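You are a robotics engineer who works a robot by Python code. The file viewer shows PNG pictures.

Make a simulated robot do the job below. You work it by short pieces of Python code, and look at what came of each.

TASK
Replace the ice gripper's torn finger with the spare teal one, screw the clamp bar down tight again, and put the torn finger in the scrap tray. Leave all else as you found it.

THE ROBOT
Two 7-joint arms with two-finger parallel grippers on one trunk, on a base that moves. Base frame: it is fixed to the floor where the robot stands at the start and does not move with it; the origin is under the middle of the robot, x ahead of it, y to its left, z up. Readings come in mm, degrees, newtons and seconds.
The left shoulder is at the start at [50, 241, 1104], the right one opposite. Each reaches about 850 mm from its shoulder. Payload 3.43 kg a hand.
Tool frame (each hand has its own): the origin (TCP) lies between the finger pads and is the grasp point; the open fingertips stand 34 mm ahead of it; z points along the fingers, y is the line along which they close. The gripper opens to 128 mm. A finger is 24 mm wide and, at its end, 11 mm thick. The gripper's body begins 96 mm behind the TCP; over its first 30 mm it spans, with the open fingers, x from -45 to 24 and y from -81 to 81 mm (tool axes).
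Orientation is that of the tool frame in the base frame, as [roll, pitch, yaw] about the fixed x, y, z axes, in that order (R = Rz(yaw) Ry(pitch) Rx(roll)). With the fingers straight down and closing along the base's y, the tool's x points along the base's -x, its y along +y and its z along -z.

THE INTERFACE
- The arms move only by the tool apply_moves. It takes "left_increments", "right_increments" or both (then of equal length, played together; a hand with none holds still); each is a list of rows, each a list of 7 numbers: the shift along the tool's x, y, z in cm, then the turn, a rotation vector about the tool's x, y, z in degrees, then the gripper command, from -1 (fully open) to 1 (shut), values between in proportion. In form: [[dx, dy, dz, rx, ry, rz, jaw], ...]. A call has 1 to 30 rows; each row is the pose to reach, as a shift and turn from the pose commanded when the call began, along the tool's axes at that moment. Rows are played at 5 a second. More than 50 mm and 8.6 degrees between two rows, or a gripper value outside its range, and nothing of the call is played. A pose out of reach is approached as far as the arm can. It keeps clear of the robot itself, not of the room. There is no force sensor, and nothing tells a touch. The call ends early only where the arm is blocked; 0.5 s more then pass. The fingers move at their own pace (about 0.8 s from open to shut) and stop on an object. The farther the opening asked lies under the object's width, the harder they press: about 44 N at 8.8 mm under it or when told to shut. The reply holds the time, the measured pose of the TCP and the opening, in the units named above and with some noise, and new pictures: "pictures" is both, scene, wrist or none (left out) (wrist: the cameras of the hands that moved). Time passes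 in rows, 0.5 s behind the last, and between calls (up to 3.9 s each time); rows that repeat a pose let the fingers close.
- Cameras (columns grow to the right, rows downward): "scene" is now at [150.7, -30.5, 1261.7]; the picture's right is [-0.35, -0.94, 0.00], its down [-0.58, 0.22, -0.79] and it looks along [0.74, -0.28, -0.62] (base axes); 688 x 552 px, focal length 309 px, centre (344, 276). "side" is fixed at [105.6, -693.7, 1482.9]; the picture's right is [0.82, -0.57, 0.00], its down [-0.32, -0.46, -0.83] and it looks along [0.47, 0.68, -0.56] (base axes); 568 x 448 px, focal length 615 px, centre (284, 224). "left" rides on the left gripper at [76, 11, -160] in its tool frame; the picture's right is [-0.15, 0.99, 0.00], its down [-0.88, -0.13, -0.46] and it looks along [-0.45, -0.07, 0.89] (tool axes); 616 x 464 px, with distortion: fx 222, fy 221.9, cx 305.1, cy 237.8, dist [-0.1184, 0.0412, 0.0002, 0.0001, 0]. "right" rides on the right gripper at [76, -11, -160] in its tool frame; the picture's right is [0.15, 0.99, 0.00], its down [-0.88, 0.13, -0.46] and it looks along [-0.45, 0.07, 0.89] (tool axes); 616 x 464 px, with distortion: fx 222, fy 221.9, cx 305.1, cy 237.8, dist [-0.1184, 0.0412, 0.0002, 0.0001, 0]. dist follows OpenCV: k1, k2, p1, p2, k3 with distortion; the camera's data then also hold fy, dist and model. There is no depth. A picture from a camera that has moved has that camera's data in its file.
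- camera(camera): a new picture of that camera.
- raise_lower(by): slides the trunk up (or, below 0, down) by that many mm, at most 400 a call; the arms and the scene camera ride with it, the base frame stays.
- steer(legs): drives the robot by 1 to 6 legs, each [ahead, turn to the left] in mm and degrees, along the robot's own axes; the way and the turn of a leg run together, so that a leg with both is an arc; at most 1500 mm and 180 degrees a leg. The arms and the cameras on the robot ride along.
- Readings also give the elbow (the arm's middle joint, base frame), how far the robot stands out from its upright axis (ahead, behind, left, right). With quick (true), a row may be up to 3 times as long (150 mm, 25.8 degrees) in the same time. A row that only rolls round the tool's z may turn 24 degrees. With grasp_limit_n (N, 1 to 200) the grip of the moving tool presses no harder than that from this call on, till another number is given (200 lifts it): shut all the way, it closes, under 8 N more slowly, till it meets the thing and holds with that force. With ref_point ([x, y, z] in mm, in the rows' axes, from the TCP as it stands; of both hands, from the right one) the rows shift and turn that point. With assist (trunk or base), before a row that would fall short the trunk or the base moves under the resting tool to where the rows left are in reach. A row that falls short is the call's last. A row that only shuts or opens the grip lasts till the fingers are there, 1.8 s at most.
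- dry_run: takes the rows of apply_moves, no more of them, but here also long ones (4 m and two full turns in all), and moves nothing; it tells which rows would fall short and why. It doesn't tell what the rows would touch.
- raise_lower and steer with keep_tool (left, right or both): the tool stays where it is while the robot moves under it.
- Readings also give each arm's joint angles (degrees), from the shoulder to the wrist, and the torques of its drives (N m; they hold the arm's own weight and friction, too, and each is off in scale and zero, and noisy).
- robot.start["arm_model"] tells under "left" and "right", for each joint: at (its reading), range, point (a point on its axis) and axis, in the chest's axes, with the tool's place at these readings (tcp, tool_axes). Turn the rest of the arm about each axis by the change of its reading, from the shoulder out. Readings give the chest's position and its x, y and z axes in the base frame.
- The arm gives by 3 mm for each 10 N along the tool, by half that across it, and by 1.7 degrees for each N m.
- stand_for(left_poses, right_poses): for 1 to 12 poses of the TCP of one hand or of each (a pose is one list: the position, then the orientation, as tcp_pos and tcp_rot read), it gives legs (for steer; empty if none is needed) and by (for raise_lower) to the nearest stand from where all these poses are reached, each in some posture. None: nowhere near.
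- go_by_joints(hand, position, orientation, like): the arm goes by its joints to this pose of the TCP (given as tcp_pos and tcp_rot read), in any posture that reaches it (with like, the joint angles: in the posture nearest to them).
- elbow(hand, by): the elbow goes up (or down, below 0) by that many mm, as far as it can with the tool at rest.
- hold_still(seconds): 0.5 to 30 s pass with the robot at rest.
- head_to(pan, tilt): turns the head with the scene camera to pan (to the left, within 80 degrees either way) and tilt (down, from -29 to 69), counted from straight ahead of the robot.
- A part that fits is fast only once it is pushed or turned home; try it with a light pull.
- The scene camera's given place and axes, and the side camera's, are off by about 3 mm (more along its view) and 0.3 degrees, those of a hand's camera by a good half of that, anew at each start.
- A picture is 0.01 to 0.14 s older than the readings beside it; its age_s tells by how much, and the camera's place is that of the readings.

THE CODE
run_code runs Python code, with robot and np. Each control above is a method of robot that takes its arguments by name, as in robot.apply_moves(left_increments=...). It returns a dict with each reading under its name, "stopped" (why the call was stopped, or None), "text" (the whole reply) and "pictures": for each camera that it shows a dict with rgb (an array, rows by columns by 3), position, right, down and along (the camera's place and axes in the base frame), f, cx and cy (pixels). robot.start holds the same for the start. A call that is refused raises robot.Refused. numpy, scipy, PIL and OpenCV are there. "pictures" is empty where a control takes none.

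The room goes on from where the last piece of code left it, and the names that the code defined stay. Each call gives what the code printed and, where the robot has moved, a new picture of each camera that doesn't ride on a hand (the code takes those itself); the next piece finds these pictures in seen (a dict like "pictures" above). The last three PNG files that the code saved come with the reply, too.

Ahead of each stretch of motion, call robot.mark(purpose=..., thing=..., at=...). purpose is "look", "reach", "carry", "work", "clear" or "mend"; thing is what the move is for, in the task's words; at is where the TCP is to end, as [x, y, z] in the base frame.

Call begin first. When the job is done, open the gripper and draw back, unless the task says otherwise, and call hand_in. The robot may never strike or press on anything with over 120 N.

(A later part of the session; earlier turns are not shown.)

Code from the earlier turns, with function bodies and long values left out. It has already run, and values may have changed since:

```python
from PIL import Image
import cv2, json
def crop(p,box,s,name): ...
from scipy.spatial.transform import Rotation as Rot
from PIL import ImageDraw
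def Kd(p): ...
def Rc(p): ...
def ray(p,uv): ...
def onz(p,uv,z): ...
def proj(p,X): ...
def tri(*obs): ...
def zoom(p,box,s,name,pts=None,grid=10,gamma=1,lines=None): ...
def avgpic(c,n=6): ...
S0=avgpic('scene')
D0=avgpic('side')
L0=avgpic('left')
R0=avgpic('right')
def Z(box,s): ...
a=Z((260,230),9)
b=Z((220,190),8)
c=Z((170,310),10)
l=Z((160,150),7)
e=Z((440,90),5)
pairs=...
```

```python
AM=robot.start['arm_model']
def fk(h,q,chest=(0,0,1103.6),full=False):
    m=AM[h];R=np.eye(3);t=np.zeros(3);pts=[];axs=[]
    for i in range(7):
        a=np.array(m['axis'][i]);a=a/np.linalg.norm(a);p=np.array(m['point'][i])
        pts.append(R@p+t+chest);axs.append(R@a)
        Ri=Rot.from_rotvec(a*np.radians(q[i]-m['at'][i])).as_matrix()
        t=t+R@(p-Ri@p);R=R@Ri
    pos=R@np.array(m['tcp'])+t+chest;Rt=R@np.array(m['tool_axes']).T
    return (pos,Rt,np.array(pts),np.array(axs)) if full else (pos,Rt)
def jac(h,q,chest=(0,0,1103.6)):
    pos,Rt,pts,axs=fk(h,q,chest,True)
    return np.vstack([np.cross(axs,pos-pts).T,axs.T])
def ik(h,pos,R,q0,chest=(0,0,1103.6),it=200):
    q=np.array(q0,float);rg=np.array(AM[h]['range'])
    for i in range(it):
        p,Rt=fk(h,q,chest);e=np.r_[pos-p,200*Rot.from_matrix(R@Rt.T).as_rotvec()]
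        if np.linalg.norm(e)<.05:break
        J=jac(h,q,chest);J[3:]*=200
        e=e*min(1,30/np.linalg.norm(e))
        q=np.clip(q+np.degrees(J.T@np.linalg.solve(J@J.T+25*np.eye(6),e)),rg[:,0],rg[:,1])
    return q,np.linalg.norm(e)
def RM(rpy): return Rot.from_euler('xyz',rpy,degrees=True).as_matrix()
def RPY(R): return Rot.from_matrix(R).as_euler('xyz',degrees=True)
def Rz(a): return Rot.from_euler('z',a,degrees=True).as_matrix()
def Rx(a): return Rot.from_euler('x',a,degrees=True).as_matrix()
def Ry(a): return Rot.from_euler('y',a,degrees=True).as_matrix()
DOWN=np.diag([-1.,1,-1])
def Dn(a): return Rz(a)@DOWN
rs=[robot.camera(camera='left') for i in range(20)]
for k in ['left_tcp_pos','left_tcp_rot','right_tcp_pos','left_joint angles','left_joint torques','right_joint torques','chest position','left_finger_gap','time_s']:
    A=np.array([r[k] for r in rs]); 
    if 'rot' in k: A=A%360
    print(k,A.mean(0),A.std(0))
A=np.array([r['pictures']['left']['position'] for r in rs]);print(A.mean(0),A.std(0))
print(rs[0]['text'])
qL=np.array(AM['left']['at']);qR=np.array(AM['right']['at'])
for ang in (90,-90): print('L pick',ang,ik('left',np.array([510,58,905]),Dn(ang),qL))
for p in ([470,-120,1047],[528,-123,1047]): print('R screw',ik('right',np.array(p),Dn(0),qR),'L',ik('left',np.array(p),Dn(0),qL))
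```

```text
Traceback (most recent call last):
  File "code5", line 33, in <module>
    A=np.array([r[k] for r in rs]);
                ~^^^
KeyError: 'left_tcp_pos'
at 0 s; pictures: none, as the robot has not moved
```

```python
print(rs[0].keys(),rs[0]['text'])
A=np.array([r['pictures']['left']['position'] for r in rs]);print(A.mean(0),A.std(0))
A=np.array([r['pictures']['left']['along'] for r in rs]);print(A.mean(0)*1000,A.std(0)*1000)
qL=np.array(AM['left']['at']);qR=np.array(AM['right']['at'])
for ang in (90,-90): print('L pick',ang,ik('left',np.array([510,58,905]),Dn(ang),qL))
for p in ([470,-120,1047],[528,-123,1047]): print('R screw',ik('right',np.array(p),Dn(0),qR),'L',ik('left',np.array(p),Dn(0),qL))
print([m for m in dir(robot) if not m.startswith('_')])
print(np.std([r['pictures']['left']['rgb'].astype(float) for r in rs],axis=0).mean())
```

```text
dict_keys(['stopped', 'text', 'taken', 'pictures']) taken
[ 357.6   95.  1346.3] [0. 0. 0.]
[ 452.3  -65.3 -889.4] [0. 0. 0.]
L pick 90 (array([ 107.35,   15.  , -109.08,   78.87,  109.53,  -79.69,  149.27]), np.float64(0.00011211020304582669))
L pick -90 (array([ 95.13,  17.05, -90.71,  78.87,  94.67, -91.72, -28.15]), np.float64(0.00011750460870622092))
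R screw (array([ -66.  ,  147.  ,   88.85,   86.77,  -69.18,  100.95, -119.13]), np.float64(30.000000000000004)) L (array([ 114.02,  -17.23,  -91.93,   42.97,  112.46, -100.45,   61.87]), np.float64(0.00391483641994702))
R screw (array([ -66.  ,  147.  ,   85.39,   72.18,  -70.64,  100.54, -129.19]), np.float64(30.000000000000004)) L (array([ 111.  ,  -22.87,  -92.82,   11.82,  106.55, -105.02,   41.43]), np.float64(30.0))
['Refused', 'start']
4.666775463947853
at 0 s; pictures: none, as the robot has not moved
```

```python
rng=np.random.default_rng(0)
def sols(h,pos,R,cz=1103.6,n=60):
    rg=np.array(AM[h]['range']);out=[]
    for i in range(n):
        q,e=ik(h,np.array(pos,float),R,rng.uniform(rg[:,0],rg[:,1]),(0,0,cz),120)
        if e<.1:
            el=fk(h,q,(0,0,cz),True)[2][3]; out.append((min(np.minimum(q-rg[:,0],rg[:,1]-q)[:6]),q,el))
    return sorted(out,key=lambda x:-x[0])
for cz in (1103.6,1170,1225):
  for p in ([470,-120,1047],[528,-123,1047]):
    print(cz,p)
    for m,q,el in sols('right',p,Dn(0),cz)[:4]: print('  ',round(m),q.round(),el.round())
ST=robot.start
def rel(p0,R0,p,R,jaw): return list(R0.T@(np.array(p)-p0)/10)+list(Rot.from_matrix(R0.T@R).as_rotvec(degrees=True))+[jaw]
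p0=np.array(ST['right_tcp_pos']);R0_=RM(ST['right_tcp_rot'])
r=robot.dry_run(right_increments=[rel(p0,R0_,[400,-120,1120],Dn(0),0),rel(p0,R0_,[470,-120,1047],Dn(0),0),rel(p0,R0_,[528,-123,1047],Dn(0),0)])
print(r)
```

```text
1103.6 [470, -120, 1047]
   28 [ 133.   23. -119.   86.  130.  -85.   51.] [ 271. -345. 1296.]
   27 [ 130.   24. -114.   86.  126.  -88.   53.] [ 278. -352. 1283.]
   25 [ 134.   22. -122.   86.  -49.   84. -130.] [ 267. -341. 1302.]
   23 [ 124.   26. -106.   86.  120.  -92.   56.] [ 290. -360. 1261.]
1103.6 [528, -123, 1047]
   25 [ 128.   16. -122.   70.  -49.   88. -138.] [ 294. -312. 1283.]
   23 [ 129.   16. -124.   69.  132.  -87.   41.] [ 292. -309. 1287.]
   17 [ 116.   21. -100.   69.  113.  -98.   48.] [ 318. -332. 1232.]
   12 [ 111.   21.  -92.   69.  -73.  103. -130.] [ 326. -334. 1211.]
1170 [470, -120, 1047]
   32 [ 121.   27. -111.   92.  117.  -83.   58.] [ 299. -366. 1309.]
   31 [ 124.   26. -116.   92.  120.  -80.   57.] [ 293. -360. 1323.]
   30 [ 119.   28. -109.   92.  115.  -85.   59.] [ 301. -368. 1301.]
   27 [ 126.   25. -120.   92.  -57.   78. -125.] [ 289. -354. 1334.]
1170 [528, -123, 1047]
   27 [ 114.   22. -107.   76.  113.  -88.   50.] [ 321. -341. 1284.]
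   23 [ 110.   23. -100.   76.  108.  -92.   51.] [ 327. -346. 1265.]
   23 [ 110.   23. -100.   76.  -72.   92. -128.] [ 327. -346. 1264.]
   14 [ 100.   24.  -84.   76.   96. -101.   53.] [ 337. -347. 1221.]
1225 [470, -120, 1047]
   31 [ 108.   30. -103.   95.  -75.   84. -117.] [ 317. -378. 1307.]
   30 [ 118.   26. -117.   95.  -65.   75. -121.] [ 306. -362. 1352.]
   23 [ 123.   24. -124.   95.  -60.   71. -123.] [ 300. -351. 1373.]
   22 [  99.   31.  -91.   95.  -82.   93. -115.] [ 324. -382. 1266.]
1225 [528, -123, 1047]
   34 [ 111.   22. -113.   79.  -68.   81. -129.] [ 326. -342. 1325.]
   23 [  99.   25.  -93.   79.  -82.   92. -126.] [ 336. -354. 1269.]
   23 [  99.   25.  -93.   79.  -82.   92. -126.] [ 336. -354. 1268.]
   23 [  99.   25.  -93.   79.  -82.   92. -126.] [ 336. -354. 1268.]
{'stopped': None, 'text': 'right hand would fall short: row 1, 2, 3 (row 1: joint 2 at its end (1 is at the shoulder); short by 21.0 mm and 0.0 degrees; another posture of the arm reaches the last pose; with assist the robot looks for a place from which the rows are in reach)', 'right hand would fall short': 'row 1, 2, 3 (row 1: joint 2 at its end (1 is at the shoulder); short by 21.0 mm and 0.0 degrees; another posture of the arm reaches the last pose; with assist the robot looks for a place from which the rows are in reach)', 'pictures': {}}
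at 0 s; pictures: scene, side
```

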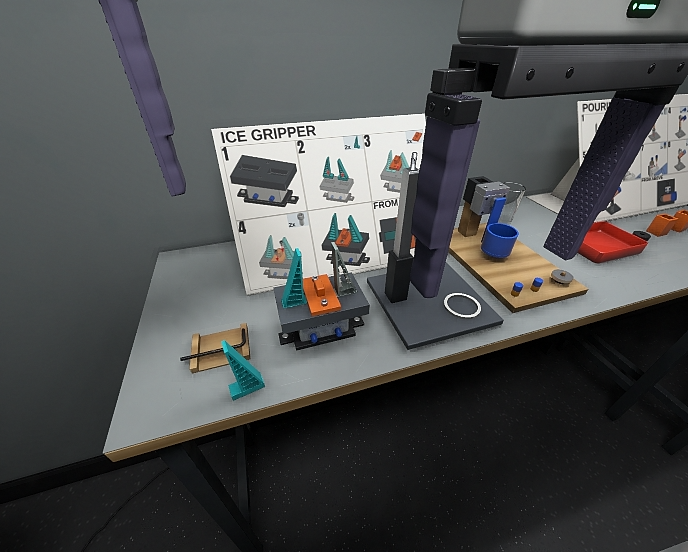

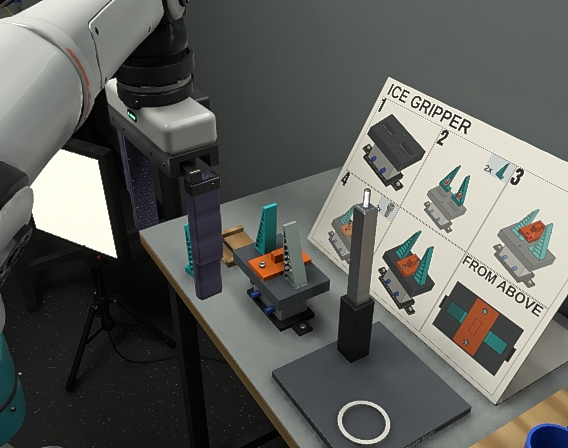

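```python
from scipy.spatial.transform import Slerp
for ang in (90,-90):
    q=qL.copy()
    print('ang',ang)
    way=[([510,58,990],Dn(ang)),([510,58,905],Dn(ang)),([500,58,980],Dn(ang)),([450,20,1020],Rx(-45)@Dn(ang)),([400,-50,1040],Rx(-90)@Dn(ang))]
    for p,R in way:
        q,e=ik('left',np.array(p,float),R,q); print('  ',p,q.round(),round(e,2),fk('left',q,full=True)[2][3].round())
    p0=np.array(ST['left_tcp_pos']);Ra=RM(ST['left_tcp_rot'])
    print(robot.dry_run(left_increments=[rel(p0,Ra,p,R,0) for p,R in way])['text'])
for tgt in ([330,-150,1130],[400,-50,1130],[380,-100,1120]):
  s=sols('right',tgt,Dn(0),n=100)
  s=[x for x in s if x[1][0]>60 and x[1][5]>0]
  print(tgt,[(round(m),q.round(),el.round()) for m,q,el in s[:3]])
  if s:
    q1=s[0][1]
    for t in np.linspace(0,1,9):
        pos,Rt,pts,_=fk('right',qR+(q1-qR)*t,full=True);print('    ',pos.round(),Rt[:,2],pts[3].round(),pts[5].round())
```

```text
ang 90
   [510, 58, 990] [ 115.   14. -106.   74.  116.  -88.  146.] 0.0 [ 329.  298. 1227.]
   [510, 58, 905] [ 108.   15. -110.   79.  110.  -79.  149.] 0.0 [ 342.  302. 1191.]
   [500, 58, 980] [ 115.   15. -106.   78.  115.  -86.  149.] 0.0 [ 328.  305. 1226.]
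   [450, 20, 1020] [103.  43. -92. 103. 126. -57. 144.] 0.01 [ 285.  437. 1157.]
   [400, -50, 1040] [ 62.  45. -69. 115. 145. -26. 109.] 0.0 [ 258.  448. 1002.]
every row is in reach
ang -90
   [510, 58, 990] [ 102.   15.  -86.   74.   99. -100.  -30.] 0.0 [ 347.  304. 1169.]
   [510, 58, 905] [ 95.  17. -90.  79.  94. -92. -28.] 0.0 [ 351.  313. 1128.]
   [500, 58, 980] [101.  17. -86.  78.  99. -99. -27.] 0.0 [ 346.  311. 1164.]
   [450, 20, 1020] [ 85.  40. -68. 103. 111. -69. -29.] 0.0 [ 298.  427. 1088.]
   [400, -50, 1040] [ 49.  40. -53. 115. 125. -34. -55.] 0.0 [246. 428. 951.]
every row is in reach
[330, -150, 1130] [(13, array([ 157.,   34., -120.,  107.,  -36.,   91., -121.]), array([ 164., -400., 1345.])), (11, array([ 159.,   33., -122.,  107.,  -35.,   90., -123.]), array([ 157., -396., 1351.])), (8, array([ 130.,   39.,  -86.,  107.,  -50.,  107., -105.]), array([ 244., -421., 1267.]))]
     [ 302. -218. 1134.] [ 0.  0. -1.] [  95. -434. 1343.] [ 302. -218. 1370.]
     [ 300. -288. 1158.] [ 0.13  0.23 -0.97] [  24. -487. 1291.] [ 269. -341. 1386.]
     [ 297. -323. 1154.] [ 0.21  0.47 -0.86] [  -1. -527. 1215.] [ 248. -434. 1357.]
     [ 307. -315. 1142.] [ 0.18  0.67 -0.72] [  24. -548. 1146.] [ 264. -474. 1311.]
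     [ 322. -271. 1137.] [ 0.06  0.77 -0.63] [  84. -550. 1111.] [ 309. -454. 1286.]
     [ 326. -209. 1140.] [-0.1   0.74 -0.66] [ 154. -533. 1124.] [ 351. -385. 1296.]
     [ 320. -154. 1138.] [-0.19  0.58 -0.79] [ 202. -500. 1182.] [ 365. -292. 1324.]
     [ 318. -130. 1128.] [-0.15  0.32 -0.94] [ 208. -455. 1265.] [ 352. -205. 1349.]
     [ 330. -150. 1130.] [-0.  0. -1.] [ 164. -400. 1345.] [ 330. -150. 1366.]
[400, -50, 1130] [(17, array([ 135.,   17., -101.,   85.,  -48.,   98., -114.]), array([ 267., -315., 1313.])), (15, array([ 132.,   18.,  -97.,   85.,  -51.,  100., -112.]), array([ 275., -317., 1303.])), (6, array([ 120.,   18.,  -81.,   85.,  -61.,  109., -105.]), array([ 309., -316., 1259.]))]
     [ 302. -218. 1134.] [ 0.  0. -1.] [  95. -434. 1343.] [ 302. -218. 1370.]
     [ 313. -293. 1164.] [ 0.14  0.25 -0.96] [  35. -494. 1284.] [ 279. -353. 1390.]
     [ 321. -340. 1159.] [ 0.23  0.5  -0.83] [  19. -534. 1202.] [ 267. -459. 1356.]
     [ 344. -341. 1140.] [ 0.2   0.7  -0.68] [  53. -551. 1128.] [ 296. -507. 1300.]
     [ 375. -294. 1129.] [ 0.07  0.81 -0.58] [ 123. -543. 1087.] [ 359. -486. 1265.]
     [ 397. -215. 1131.] [-0.11  0.8  -0.59] [ 204. -511. 1094.] [ 422. -403. 1271.]
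     [ 398. -131. 1136.] [-0.23  0.64 -0.73] [ 268. -458. 1148.] [ 451. -283. 1308.]
     [ 392.  -70. 1131.] [-0.19  0.36 -0.91] [ 291. -391. 1229.] [ 438. -156. 1346.]
     [ 400.  -50. 1130.] [-0.  0. -1.] [ 267. -315. 1313.] [ 400.  -50. 1366.]
[380, -100, 1120] [(19, array([ 151.,   22., -121.,   96.,  -36.,   87., -124.]), array([ 201., -342., 1355.])), (10, array([ 160.,   15., -135.,   96.,  -25.,   81., -134.]), array([ 165., -309., 1384.])), (3, array([ 116.,   27.,  -76.,   96.,  -62.,  112., -103.]), array([ 303., -364., 1235.]))]
     [ 302. -218. 1134.] [ 0.  0. -1.] [  95. -434. 1343.] [ 302. -218. 1370.]
     [ 308. -289. 1160.] [ 0.14  0.27 -0.95] [  28. -492. 1285.] [ 275. -353. 1385.]
     [ 313. -326. 1156.] [ 0.22  0.54 -0.82] [  10. -532. 1204.] [ 262. -453. 1348.]
     [ 332. -316. 1141.] [ 0.17  0.74 -0.65] [  44. -550. 1132.] [ 291. -491. 1294.]
     [ 355. -261. 1137.] [ 0.02  0.84 -0.54] [ 115. -545. 1099.] [ 350. -459. 1265.]
     [ 363. -184. 1140.] [-0.17  0.8  -0.58] [ 192. -517. 1118.] [ 402. -372. 1277.]
     [ 356. -114. 1135.] [-0.26  0.62 -0.74] [ 243. -471. 1183.] [ 418. -261. 1309.]
     [ 356.  -81. 1119.] [-0.2   0.34 -0.92] [ 248. -411. 1272.] [ 404. -161. 1336.]
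     [ 380. -100. 1120.] [ 0.  0. -1.] [ 201. -342. 1355.] [ 380. -100. 1356.]
at 0 s; pictures: scene, side
```

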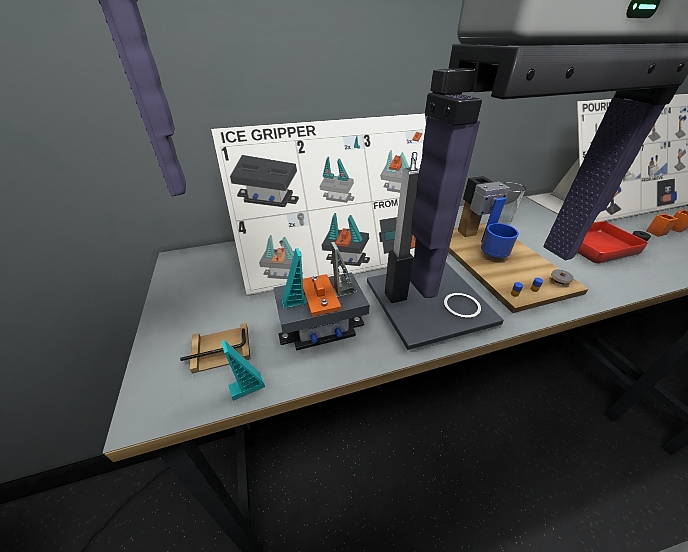

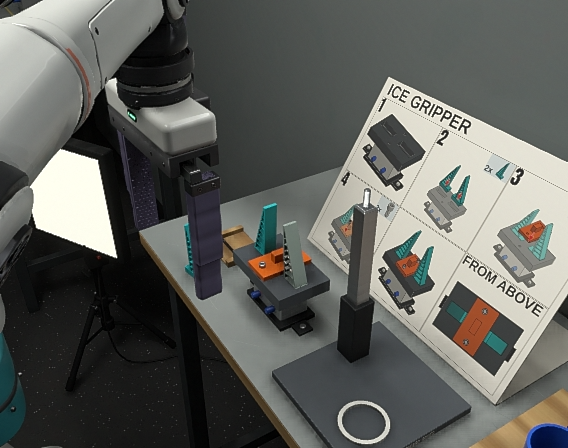

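```python
CMD={'left':[np.array([432.5,83.9,1186.6]),DOWN.copy(),-1.],'right':[np.array([302.6,-217.9,1133.6]),DOWN.copy(),-1.]}
LAST=robot.start; LOG=[]
def J(g): return float(np.clip(1-g/64.,-1,1))
def pose(h,r=None):
    r=r or LAST; return np.array(r[h+'_tcp_pos']),RM(r[h+'_tcp_rot'])
def path(h,way,step=35,astep=7.5,smooth=0,ease=True,nmin=2):
    # way: list of (pos,R,jaw); returns poses along a flowing path
    W=[tuple(CMD[h])]+[(np.array(p,float),R,j) for p,R,j in way]
    c=[0]
    for u,v in zip(W,W[1:]):
        c.append(c[-1]+max(np.linalg.norm(v[0]-u[0])/step,np.degrees(Rot.from_matrix(u[1].T@v[1]).magnitude())/astep,1e-3))
    c=np.array(c);T=c[-1]
    n=max(nmin,int(np.ceil(T+(1.5 if ease else 0))))
    w=np.ones(n)
    if ease and n>=4: w[0]=.55;w[-1]=.3;w[-2]=.7
    s=np.cumsum(w)/w.sum()*T; s[-1]=T
    sl=Slerp(c,Rot.from_matrix([x[1] for x in W]));Pp=np.array([x[0] for x in W])
    f=lambda t:np.array([np.interp(t,c,Pp[:,k]) for k in range(3)])
    out=[]
    for t in s:
        d=min(smooth,t,T-t)
        p=np.mean([f(t+x) for x in np.linspace(-d,d,9)],0)
        out.append((p,sl(t).as_matrix(),float(np.interp(t,c,[x[2] for x in W]))))
    return out
def status(r,hs):
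    print('t',r['time_s'],'stopped',r['stopped'],'chest',r['chest position'])
    for h in hs:
        p,R=pose(h,r)
        print(' ',h,'pos',p,'err',p-CMD[h][0],'rot err',Rot.from_matrix(R@CMD[h][1].T).as_rotvec(degrees=True),'gap',r[h+'_finger_gap'],'\n     q',r[h+'_joint angles'],'tq',r[h+'_joint torques'])
def play(left=None,right=None,quiet=False,**kw):
    global LAST
    A={h:list(x) for h,x in (('left',left),('right',right)) if x}
    n=max(len(x) for x in A.values())
    for x in A.values(): x+= [x[-1]]*(n-len(x))
    for i in range(0,n,30):
        args={h+'_increments':[[float(v) for v in rel(CMD[h][0],CMD[h][1],*w)] for w in x[i:i+30]] for h,x in A.items()}
        r=robot.apply_moves(**args,**kw);LAST=r;LOG.append(r)
        for h,x in A.items(): CMD[h]=list(x[i:i+30][-1])
        if r['stopped']:
            print(r['text']);break
    if not quiet: status(r,A.keys())
    return r
VIEWS={}
def snap(name,cams,n=8):
    for c in cams:
        p=avgpic(c,n);p['cam']=c;p['read']={k:v for k,v in LAST.items() if k!='pictures'};p['cmd']={h:[np.array(x) for x in v] for h,v in CMD.items()};VIEWS[name+c[:2]]=p
    return [VIEWS[name+c[:2]] for c in cams]
for nme,p,c_ in (('0sc',S0,'scene'),('0si',D0,'side'),('0le',L0,'left'),('0ri',R0,'right')):
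    p['cam']=c_;p['read']={k:v for k,v in ST.items() if k!='pictures'};p['cmd']={h:[np.array(x) for x in v] for h,v in CMD.items()};VIEWS[nme]=p
robot.mark(purpose='reach',thing='hex key',at=[510,57,960])
r=play(left=path('left',[([510,57,960],Dn(87),J(36))]))
print(r['text'])
L1,S1,D1=snap('1',['left','scene','side'])
zoom(L1,(0,0,616,464),2,'a.png',grid=50)
```

```text
t 3.6 stopped None chest [0.1, -0.8, 1102.8]
  left pos [509.6  59.2 961.2] err [-0.4  2.2  1.2] rot err [ 0.09 -0.2   0.2 ] gap 41.1 
     q [116.2, 13.3, -112.7, 76.6, 118.6, -81.6, 143.2] tq [14.75, 0.29, 5.8, -2.44, -0.14, 0.09, -0.04]
time_s: 3.6
left_tcp_pos: [509.6, 59.2, 961.2]
left_tcp_rot: [-179.8, 0.1, -92.8]
left_finger_gap: 41.1
left_joint angles: [116.2, 13.3, -112.7, 76.6, 118.6, -81.6, 143.2]
left_joint torques: [14.75, 0.29, 5.8, -2.44, -0.14, 0.09, -0.04]
left_elbow: [327.6, 296.3, 1230.6]
right_tcp_pos: [302.9, -217.9, 1133.4]
right_tcp_rot: [180.0, 0.0, -180.0]
right_finger_gap: 127.9
right_joint angles: [-7.2, 139.1, 44.4, 113.4, -33.5, 92.1, -131.8]
right_joint torques: [5.54, 3.26, 3.48, -4.77, 0.0, 0.06, 0.0]
right_elbow: [93.9, -436.2, 1344.7]
left joints allow a turn about the tool's z of: [320.0, -40.0]
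trunk travel left (down, up): [-275.0, 126.0]
robot x, y, heading: [2.1, 4.8, 0.0]
stands out: [576.0, 280.0, 366.0, 506.0]
chest position: [0.1, -0.8, 1102.8]
chest axes: [[1.0, 0.0, 0.0], [0.0, 1.0, 0.0], [0.0, 0.0, 1.0]]
head pan, tilt: [-20.8, 38.0]
at 4 s; pictures: scene, side, a.png
```

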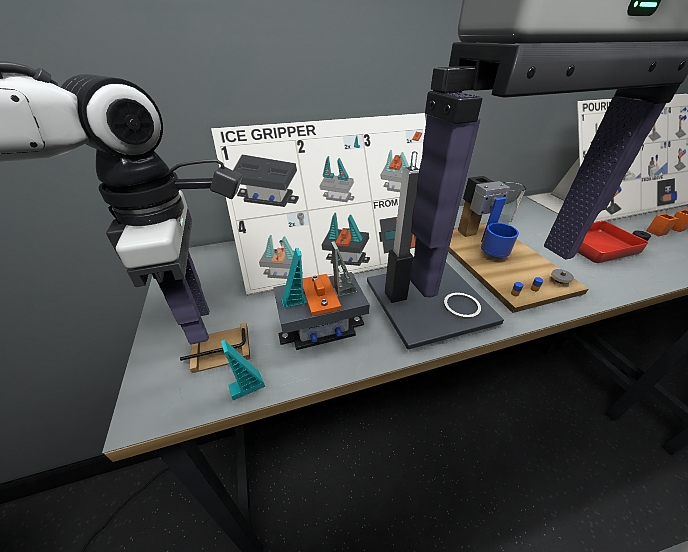

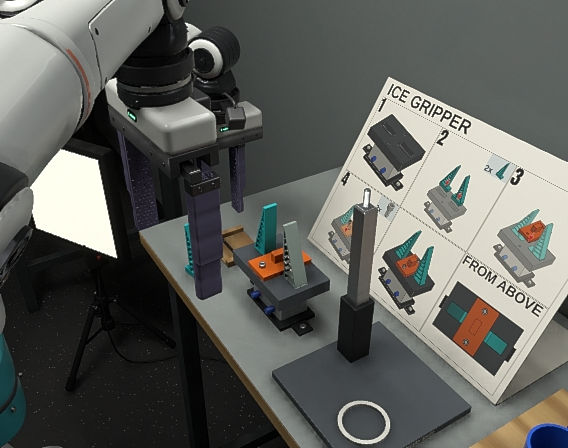

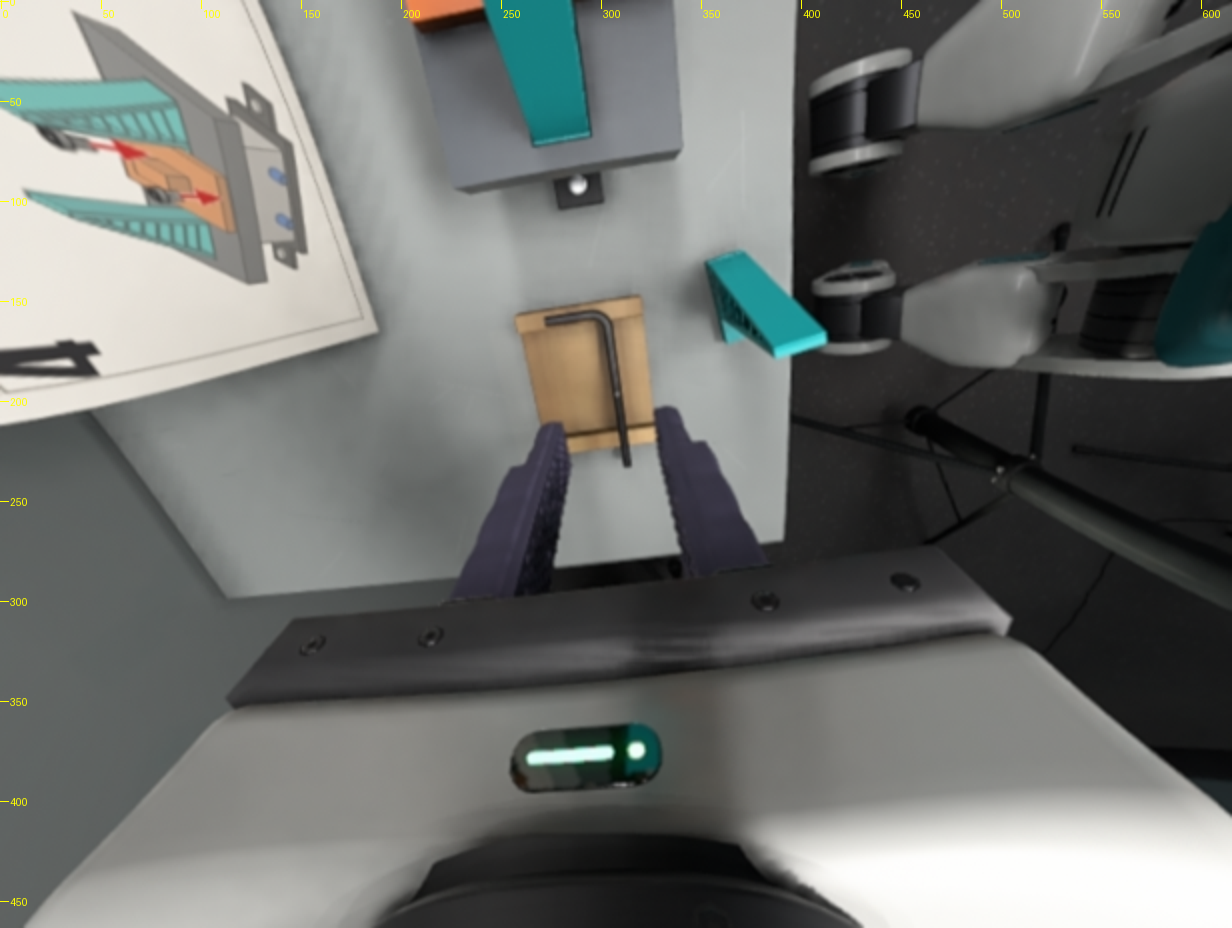

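```python
def camtool(p,h,read=None):
    pos,R=pose(h,read or p['read']); return R.T@(p['position']-pos),R.T@Rc(p)
for p in (L0,L1): print(camtool(p,'left'))
print(camtool(R0,'right'))
print(S1['position'],S1['along']*100,S0['position'],S0['along']*100)
zoom(L1,(240,110,420,250),7,'a.png')
zoom(L1,(190,0,360,115),7,'b.png')
zoom(S1,(150,280,280,410),9,'c.png')
```

```text
(array([  74.78,   11.05, -159.72]), array([[-0.15, -0.88, -0.45],
       [ 0.99, -0.13, -0.06],
       [-0.  , -0.46,  0.89]]))
(array([  78.88,   10.99, -158.98]), array([[-0.15, -0.88, -0.45],
       [ 0.99, -0.13, -0.06],
       [-0.  , -0.46,  0.89]]))
(array([  77.3,  -10.8, -160.7]), array([[ 0.15, -0.88, -0.45],
       [ 0.99,  0.13,  0.07],
       [-0.  , -0.46,  0.89]]))
[ 150.7  -30.5 1261. ] [ 73.7  -27.93 -61.55] [ 150.7  -30.5 1261.7] [ 73.7  -27.92 -61.55]
at 4 s; pictures: a.png, b.png, c.png
```

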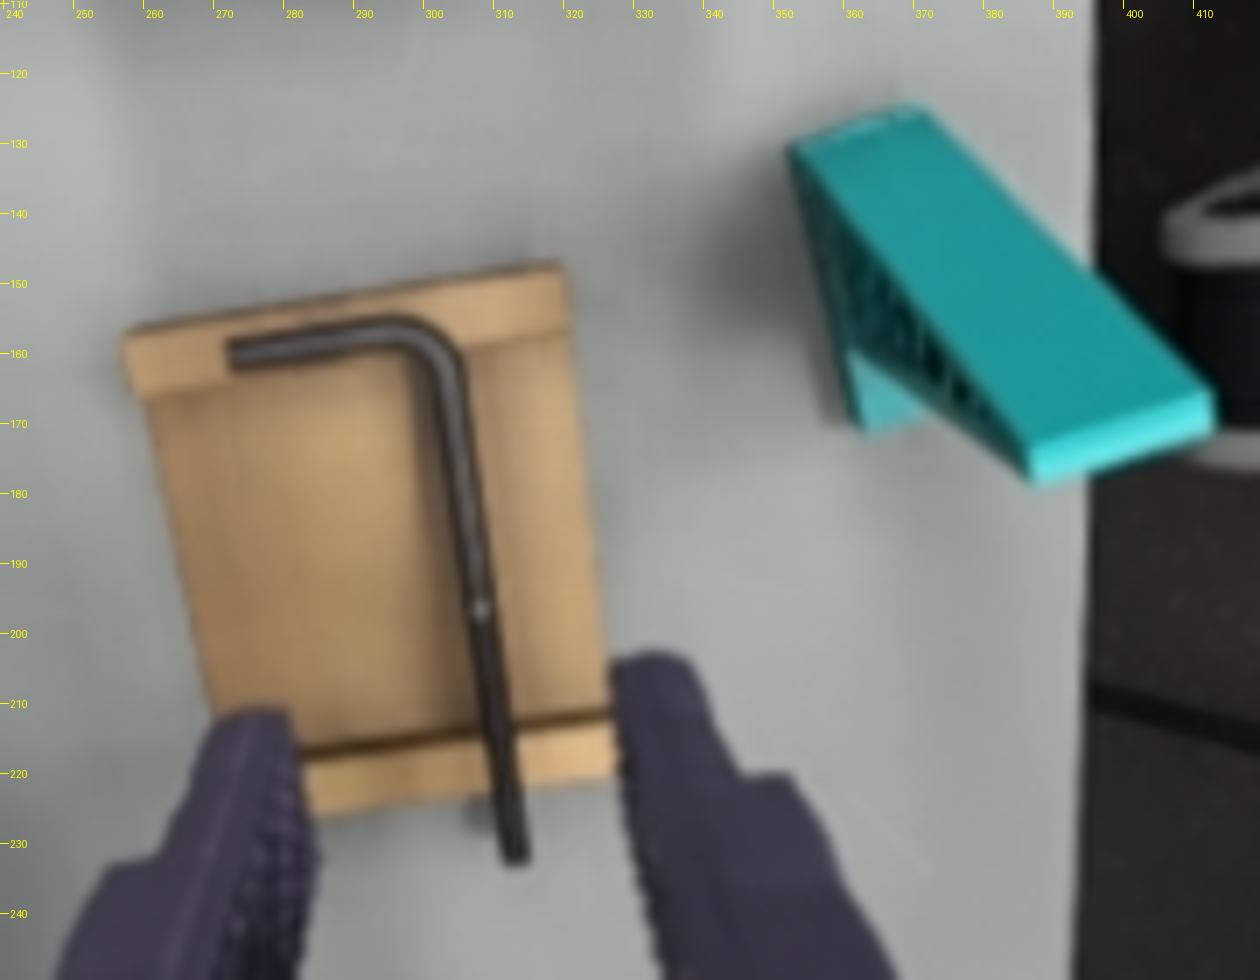

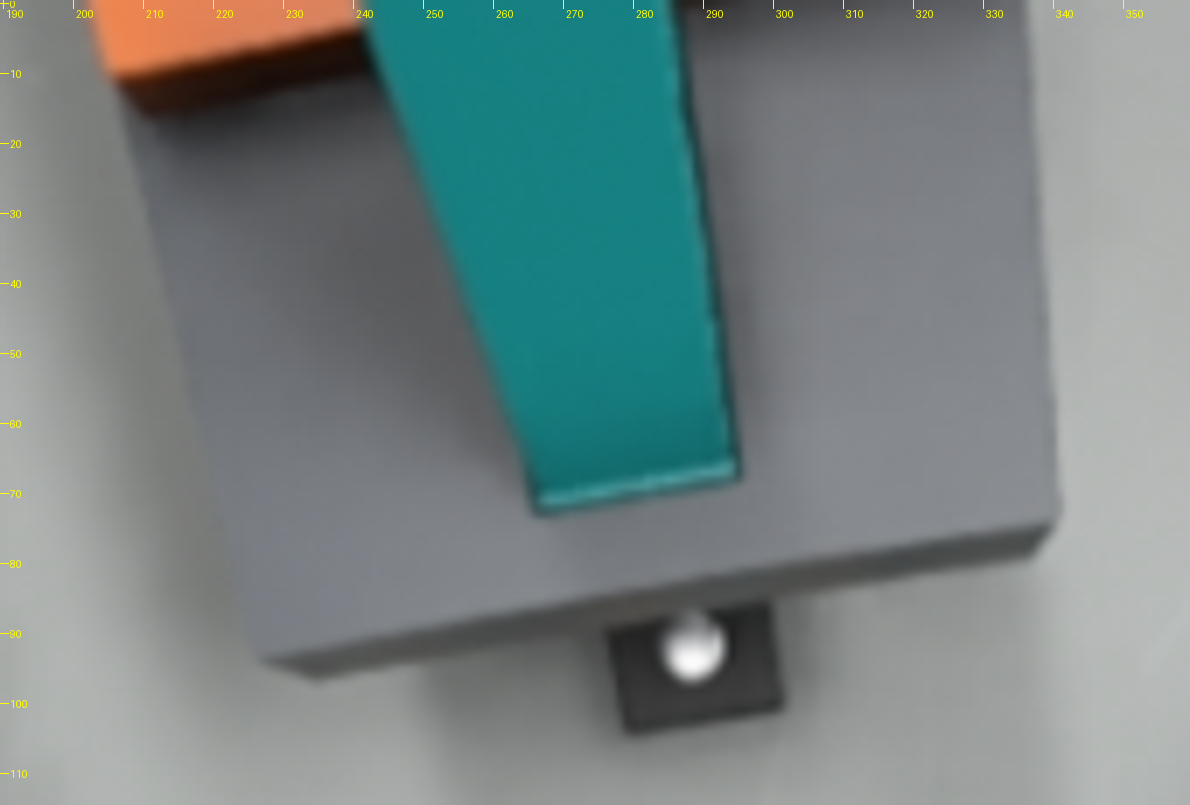

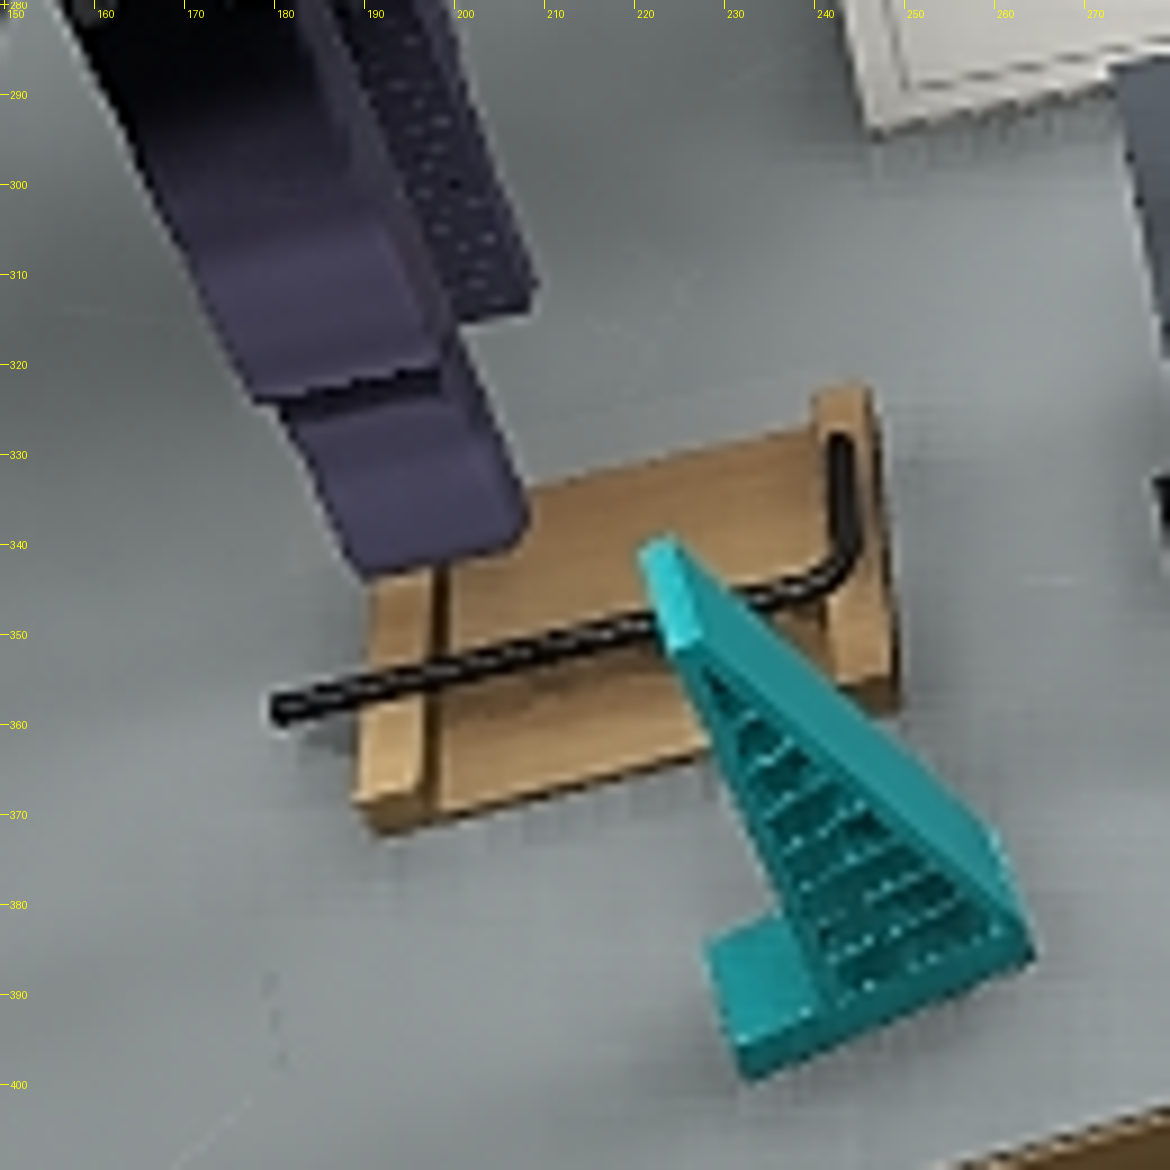

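```python
for i in range(2):
    r=robot.hold_still(seconds=0.5);LAST=r;status(r,['left','right'])
    p=robot.camera(camera='left')['pictures']['left'];print(p['position'],camtool(p,'left',r)[0])
m=Z((240,110),7);n_=Z((190,0),7)
pairs={'key end':(c(103,493),l(1101,360),m(516,864)),'key tip':(c(732,188),l(827,478),m(228,355)),
'spare heel near':(c(948,742),l(712,152),m(922,106)),
'spare tip near':(c(562,422),l(768,185),m(1212,412)),'spare tip far':(c(531,306),l(787,259),m(1033,467)),
'rest nr':(c(790,448),l(793,319),m(565,264)),'rest fr':(c(767,130),l(820,522),m(120,337)),
'plate nl':(a(191,852),l(556,348),n_(1060,517))}
for k,(u,v,w) in pairs.items(): print(k,'L0L1',*tri((L0,v),(L1,w)),' S0L1',*tri((S0,u),(L1,w)))
print('plate fl',tri((S0,a(122,519)),(L1,n_(256,658))),tri((D0,b(487,343)),(L1,n_(256,658))))
print('plate nl',tri((D0,b(105,485)),(L1,n_(1060,517))))
print('card bl',tri((S0,(246,295)),(L1,(188.5,166))),tri((D0,(307,238)),(L1,(188.5,166))))
```

```text
t 4.2 stopped None chest [0.1, -0.8, 1102.8]
  left pos [509.7  59.3 961.1] err [-0.3  2.3  1.1] rot err [ 0.09 -0.2   0.2 ] gap 36.1 
     q [116.2, 13.3, -112.7, 76.7, 118.6, -81.6, 143.2] tq [14.86, 0.82, 5.47, -2.29, -0.09, 0.1, 0.0]
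  right pos [ 302.9 -217.9 1133.4] err [ 0.3  0.  -0.2] rot err [0. 0. 0.] gap 127.9 
     q [-7.2, 139.1, 44.4, 113.4, -33.5, 92.1, -131.8] tq [5.68, 3.36, 3.51, -4.75, -0.01, 0.05, 0.0]
[ 494.3  -19.3 1120. ] [  78.98   10.99 -159.08]
t 4.7 stopped None chest [0.1, -0.8, 1102.8]
  left pos [509.7  59.3 961.1] err [-0.3  2.3  1.1] rot err [ 0.09 -0.2   0.2 ] gap 36.1 
     q [116.2, 13.3, -112.7, 76.7, 118.6, -81.6, 143.2] tq [15.16, 0.25, 5.31, -2.36, -0.14, 0.04, -0.04]
  right pos [ 302.9 -217.9 1133.4] err [ 0.3  0.  -0.2] rot err [0. 0. 0.] gap 127.9 
     q [-7.2, 139.1, 44.4, 113.4, -33.5, 92.1, -131.8] tq [5.78, 3.57, 3.49, -4.77, -0.01, 0.05, -0.01]
[ 494.3  -19.3 1120. ] [  78.98   10.99 -159.08]
key end L0L1 [508.52  98.75 878.44] [0.93, 0.93]  S0L1 [507.64  97.61 879.1 ] [0.23, 0.23]
key tip L0L1 [535.28   6.19 878.74] [0.56, 0.56]  S0L1 [534.23   3.84 881.83] [1.69, 1.69]
spare heel near L0L1 [428.34  -8.52 874.41] [0.74, 0.74]  S0L1 [426.82 -11.36 870.18] [2.39, 2.39]
spare tip near L0L1 [424.88  21.97 961.64] [1.31, 1.31]  S0L1 [423.59  20.01 960.42] [1.19, 1.19]
spare tip far L0L1 [443.77  23.58 962.97] [0.72, 0.72]  S0L1 [442.8   22.2  961.38] [1.21, 1.21]
rest nr L0L1 [483.35   4.38 871.35] [1.01, 1.01]  S0L1 [482.85   1.82 875.35] [1.43, 1.43]
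rest fr L0L1 [551.08   0.39 876.54] [0.57, 0.57]  S0L1 [550.38  -2.22 877.11] [2.25, 2.25]
plate nl L0L1 [463.5  -48.4  939.95] [0.42, 0.42]  S0L1 [463.51 -51.32 940.23] [2.55, 2.55]
plate fl (array([545.01, -55.62, 942.44]), [2.95, 2.95]) (array([545.97, -53.52, 938.5 ]), [0.33, 0.33])
plate nl (array([462.99, -49.28, 937.39]), [0.12, 0.12])
card bl (array([630.37, -10.08, 870.52]), [2.23, 2.23]) (array([633.49,  -7.65, 865.24]), [0.17, 0.17])
at 5 s; pictures: scene, side
```

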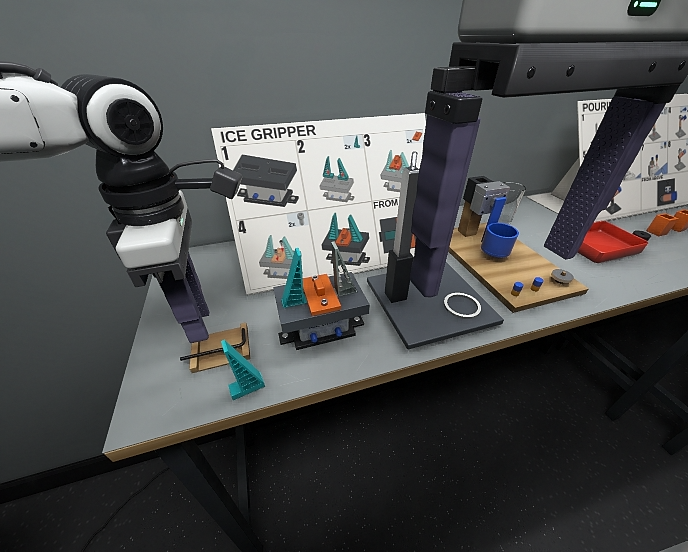

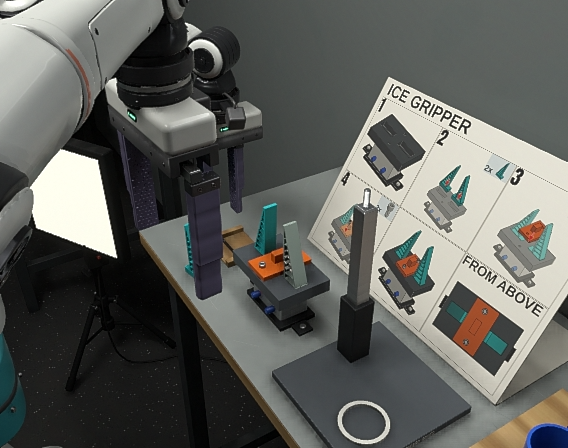

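```python
zk=878.5
for k,q in dict(end=(516,864),mid=(481,610),up=(455,400),tip=(228,355),sh=(370,334),outer=(370,315)).items(): print(k,onz(L1,m(*q),zk))
for k,q in dict(rail2in=(420,745),rail2out=(420,800),rail1in=(520,340),rail1out=(520,268),nr=(565,264),fr=(120,337)).items(): print(k,onz(L1,m(*q),876))
c1=Z((150,280),9)
T=onz(S1,c1(355,797),876); print(T)
for dz in (8,10,12,14): print(dz,(proj(S1,T-[0,0,dz])[0]+.5-(150,280))*9)
print('table corner',tri((L0,(352,148.5)),(S0,(104,453))),tri((L1,(391,270)),(L0,(352,148.5))))
def tcpc(p,h):
    # tool pose from the hand camera's data
    s=1 if h=='left' else -1
    R=Rc(p)@MNT[h][1].T; return p['position']-R@MNT[h][0],R
MNT={'left':(np.array([76.,11,-160]),DOWN.T@Rc(L0)),'right':(np.array([76.,-11,-160]),DOWN.T@Rc(R0))}
print(MNT['left'][1]*100,MNT['right'][1]*100)
print(tcpc(L1,'left')[0],RPY(tcpc(L1,'left')[1]))
ft=lambda p,h,pts:proj(p,[tcpc(p,h)[0]+tcpc(p,h)[1]@np.array(x,float) for x in pts])
zoom(L1,(240,180,380,300),8,'a.png',pts=ft(L1,'left',[(x,y,z) for x in (12,-12) for y in (-29,-18,18,29) for z in (34,)]+[(12,y,0) for y in (-18,18)]))
```

```text
end [507.72  98.16 878.5 ]
mid [505.11  52.49 878.5 ]
up [502.73  19.26 878.5 ]
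tip [534.86   5.88 878.5 ]
sh [513.26   7.21 878.5 ]
outer [512.67   4.52 878.5 ]
rail2in [519.73  74.3  876.  ]
rail2out [521.8   84.19 876.  ]
rail1in [491.43  12.77 876.  ]
rail1out [489.55   2.49 876.  ]
nr [482.89   3.2  876.  ]
fr [550.71   0.12 876.  ]
[487.27  85.   876.  ]
8 [370.01 826.39]
10 [373.72 833.64]
12 [377.4  840.85]
14 [381.06 848.02]
table corner (array([412.63, 188.27, 852.66]), [0.68, 0.68]) (array([410.73, 184.68, 865.21]), [1.06, 1.06])
[[-14.52 -88.   -45.23]
 [ 98.94 -12.97  -6.52]
 [ -0.13 -45.7   88.95]] [[ 14.59 -88.03 -45.14]
 [ 98.93  12.96   6.7 ]
 [ -0.05 -45.63  88.98]]
[509.38  56.19 960.1 ] [-179.87    0.06  -92.88]
at 5 s; pictures: a.png
```

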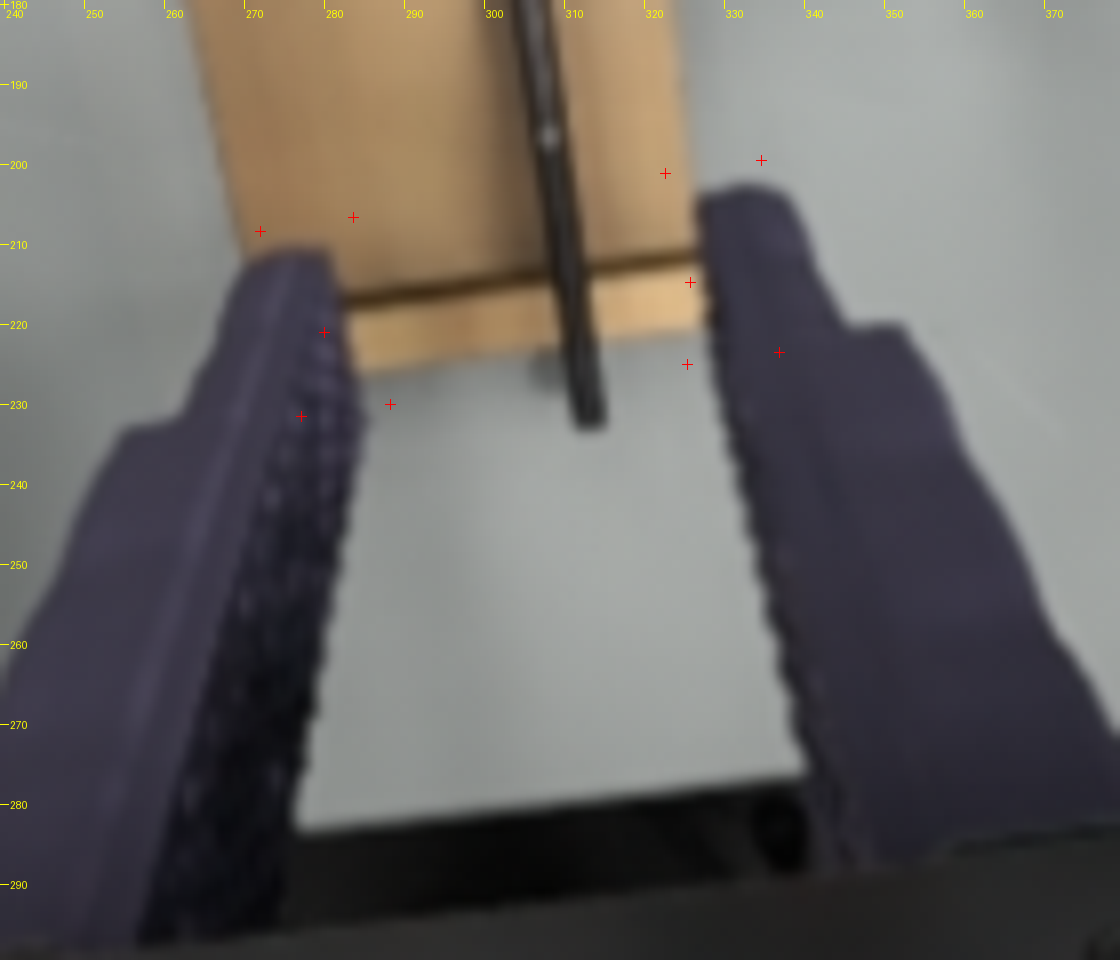

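```python
robot.mark(purpose='reach',thing='hex key',at=[505.5,58,905.5])
r=play(left=path('left',[([505.8,58.3,925],Dn(86.3),J(24)),([505.8,58.3,905.5],Dn(86.3),J(22))],step=16,smooth=.6))
L2,S2,D2=snap('2',['left','scene','side'])
print(tcpc(L2,'left')[0],RPY(tcpc(L2,'left')[1]))
zoom(L2,(230,130,400,290),7,'a.png')
zoom(S2,(170,290,280,410),9,'b.png')
```

```text
t 6.2 stopped None chest [-0.4, -0.7, 1104.8]
  left pos [506.4  59.2 905.5] err [0.6 0.9 0. ] rot err [ 0.19 -0.11 -0.  ] gap 26.9 
     q [111.9, 13.8, -115.5, 80.2, 114.9, -75.5, 144.6] tq [14.74, 0.55, 5.83, -2.4, -0.1, 0.01, -0.08]
[506.61  57.79 905.73] [-179.87    0.08  -93.82]
at 6 s; pictures: scene, side, a.png, b.png
```

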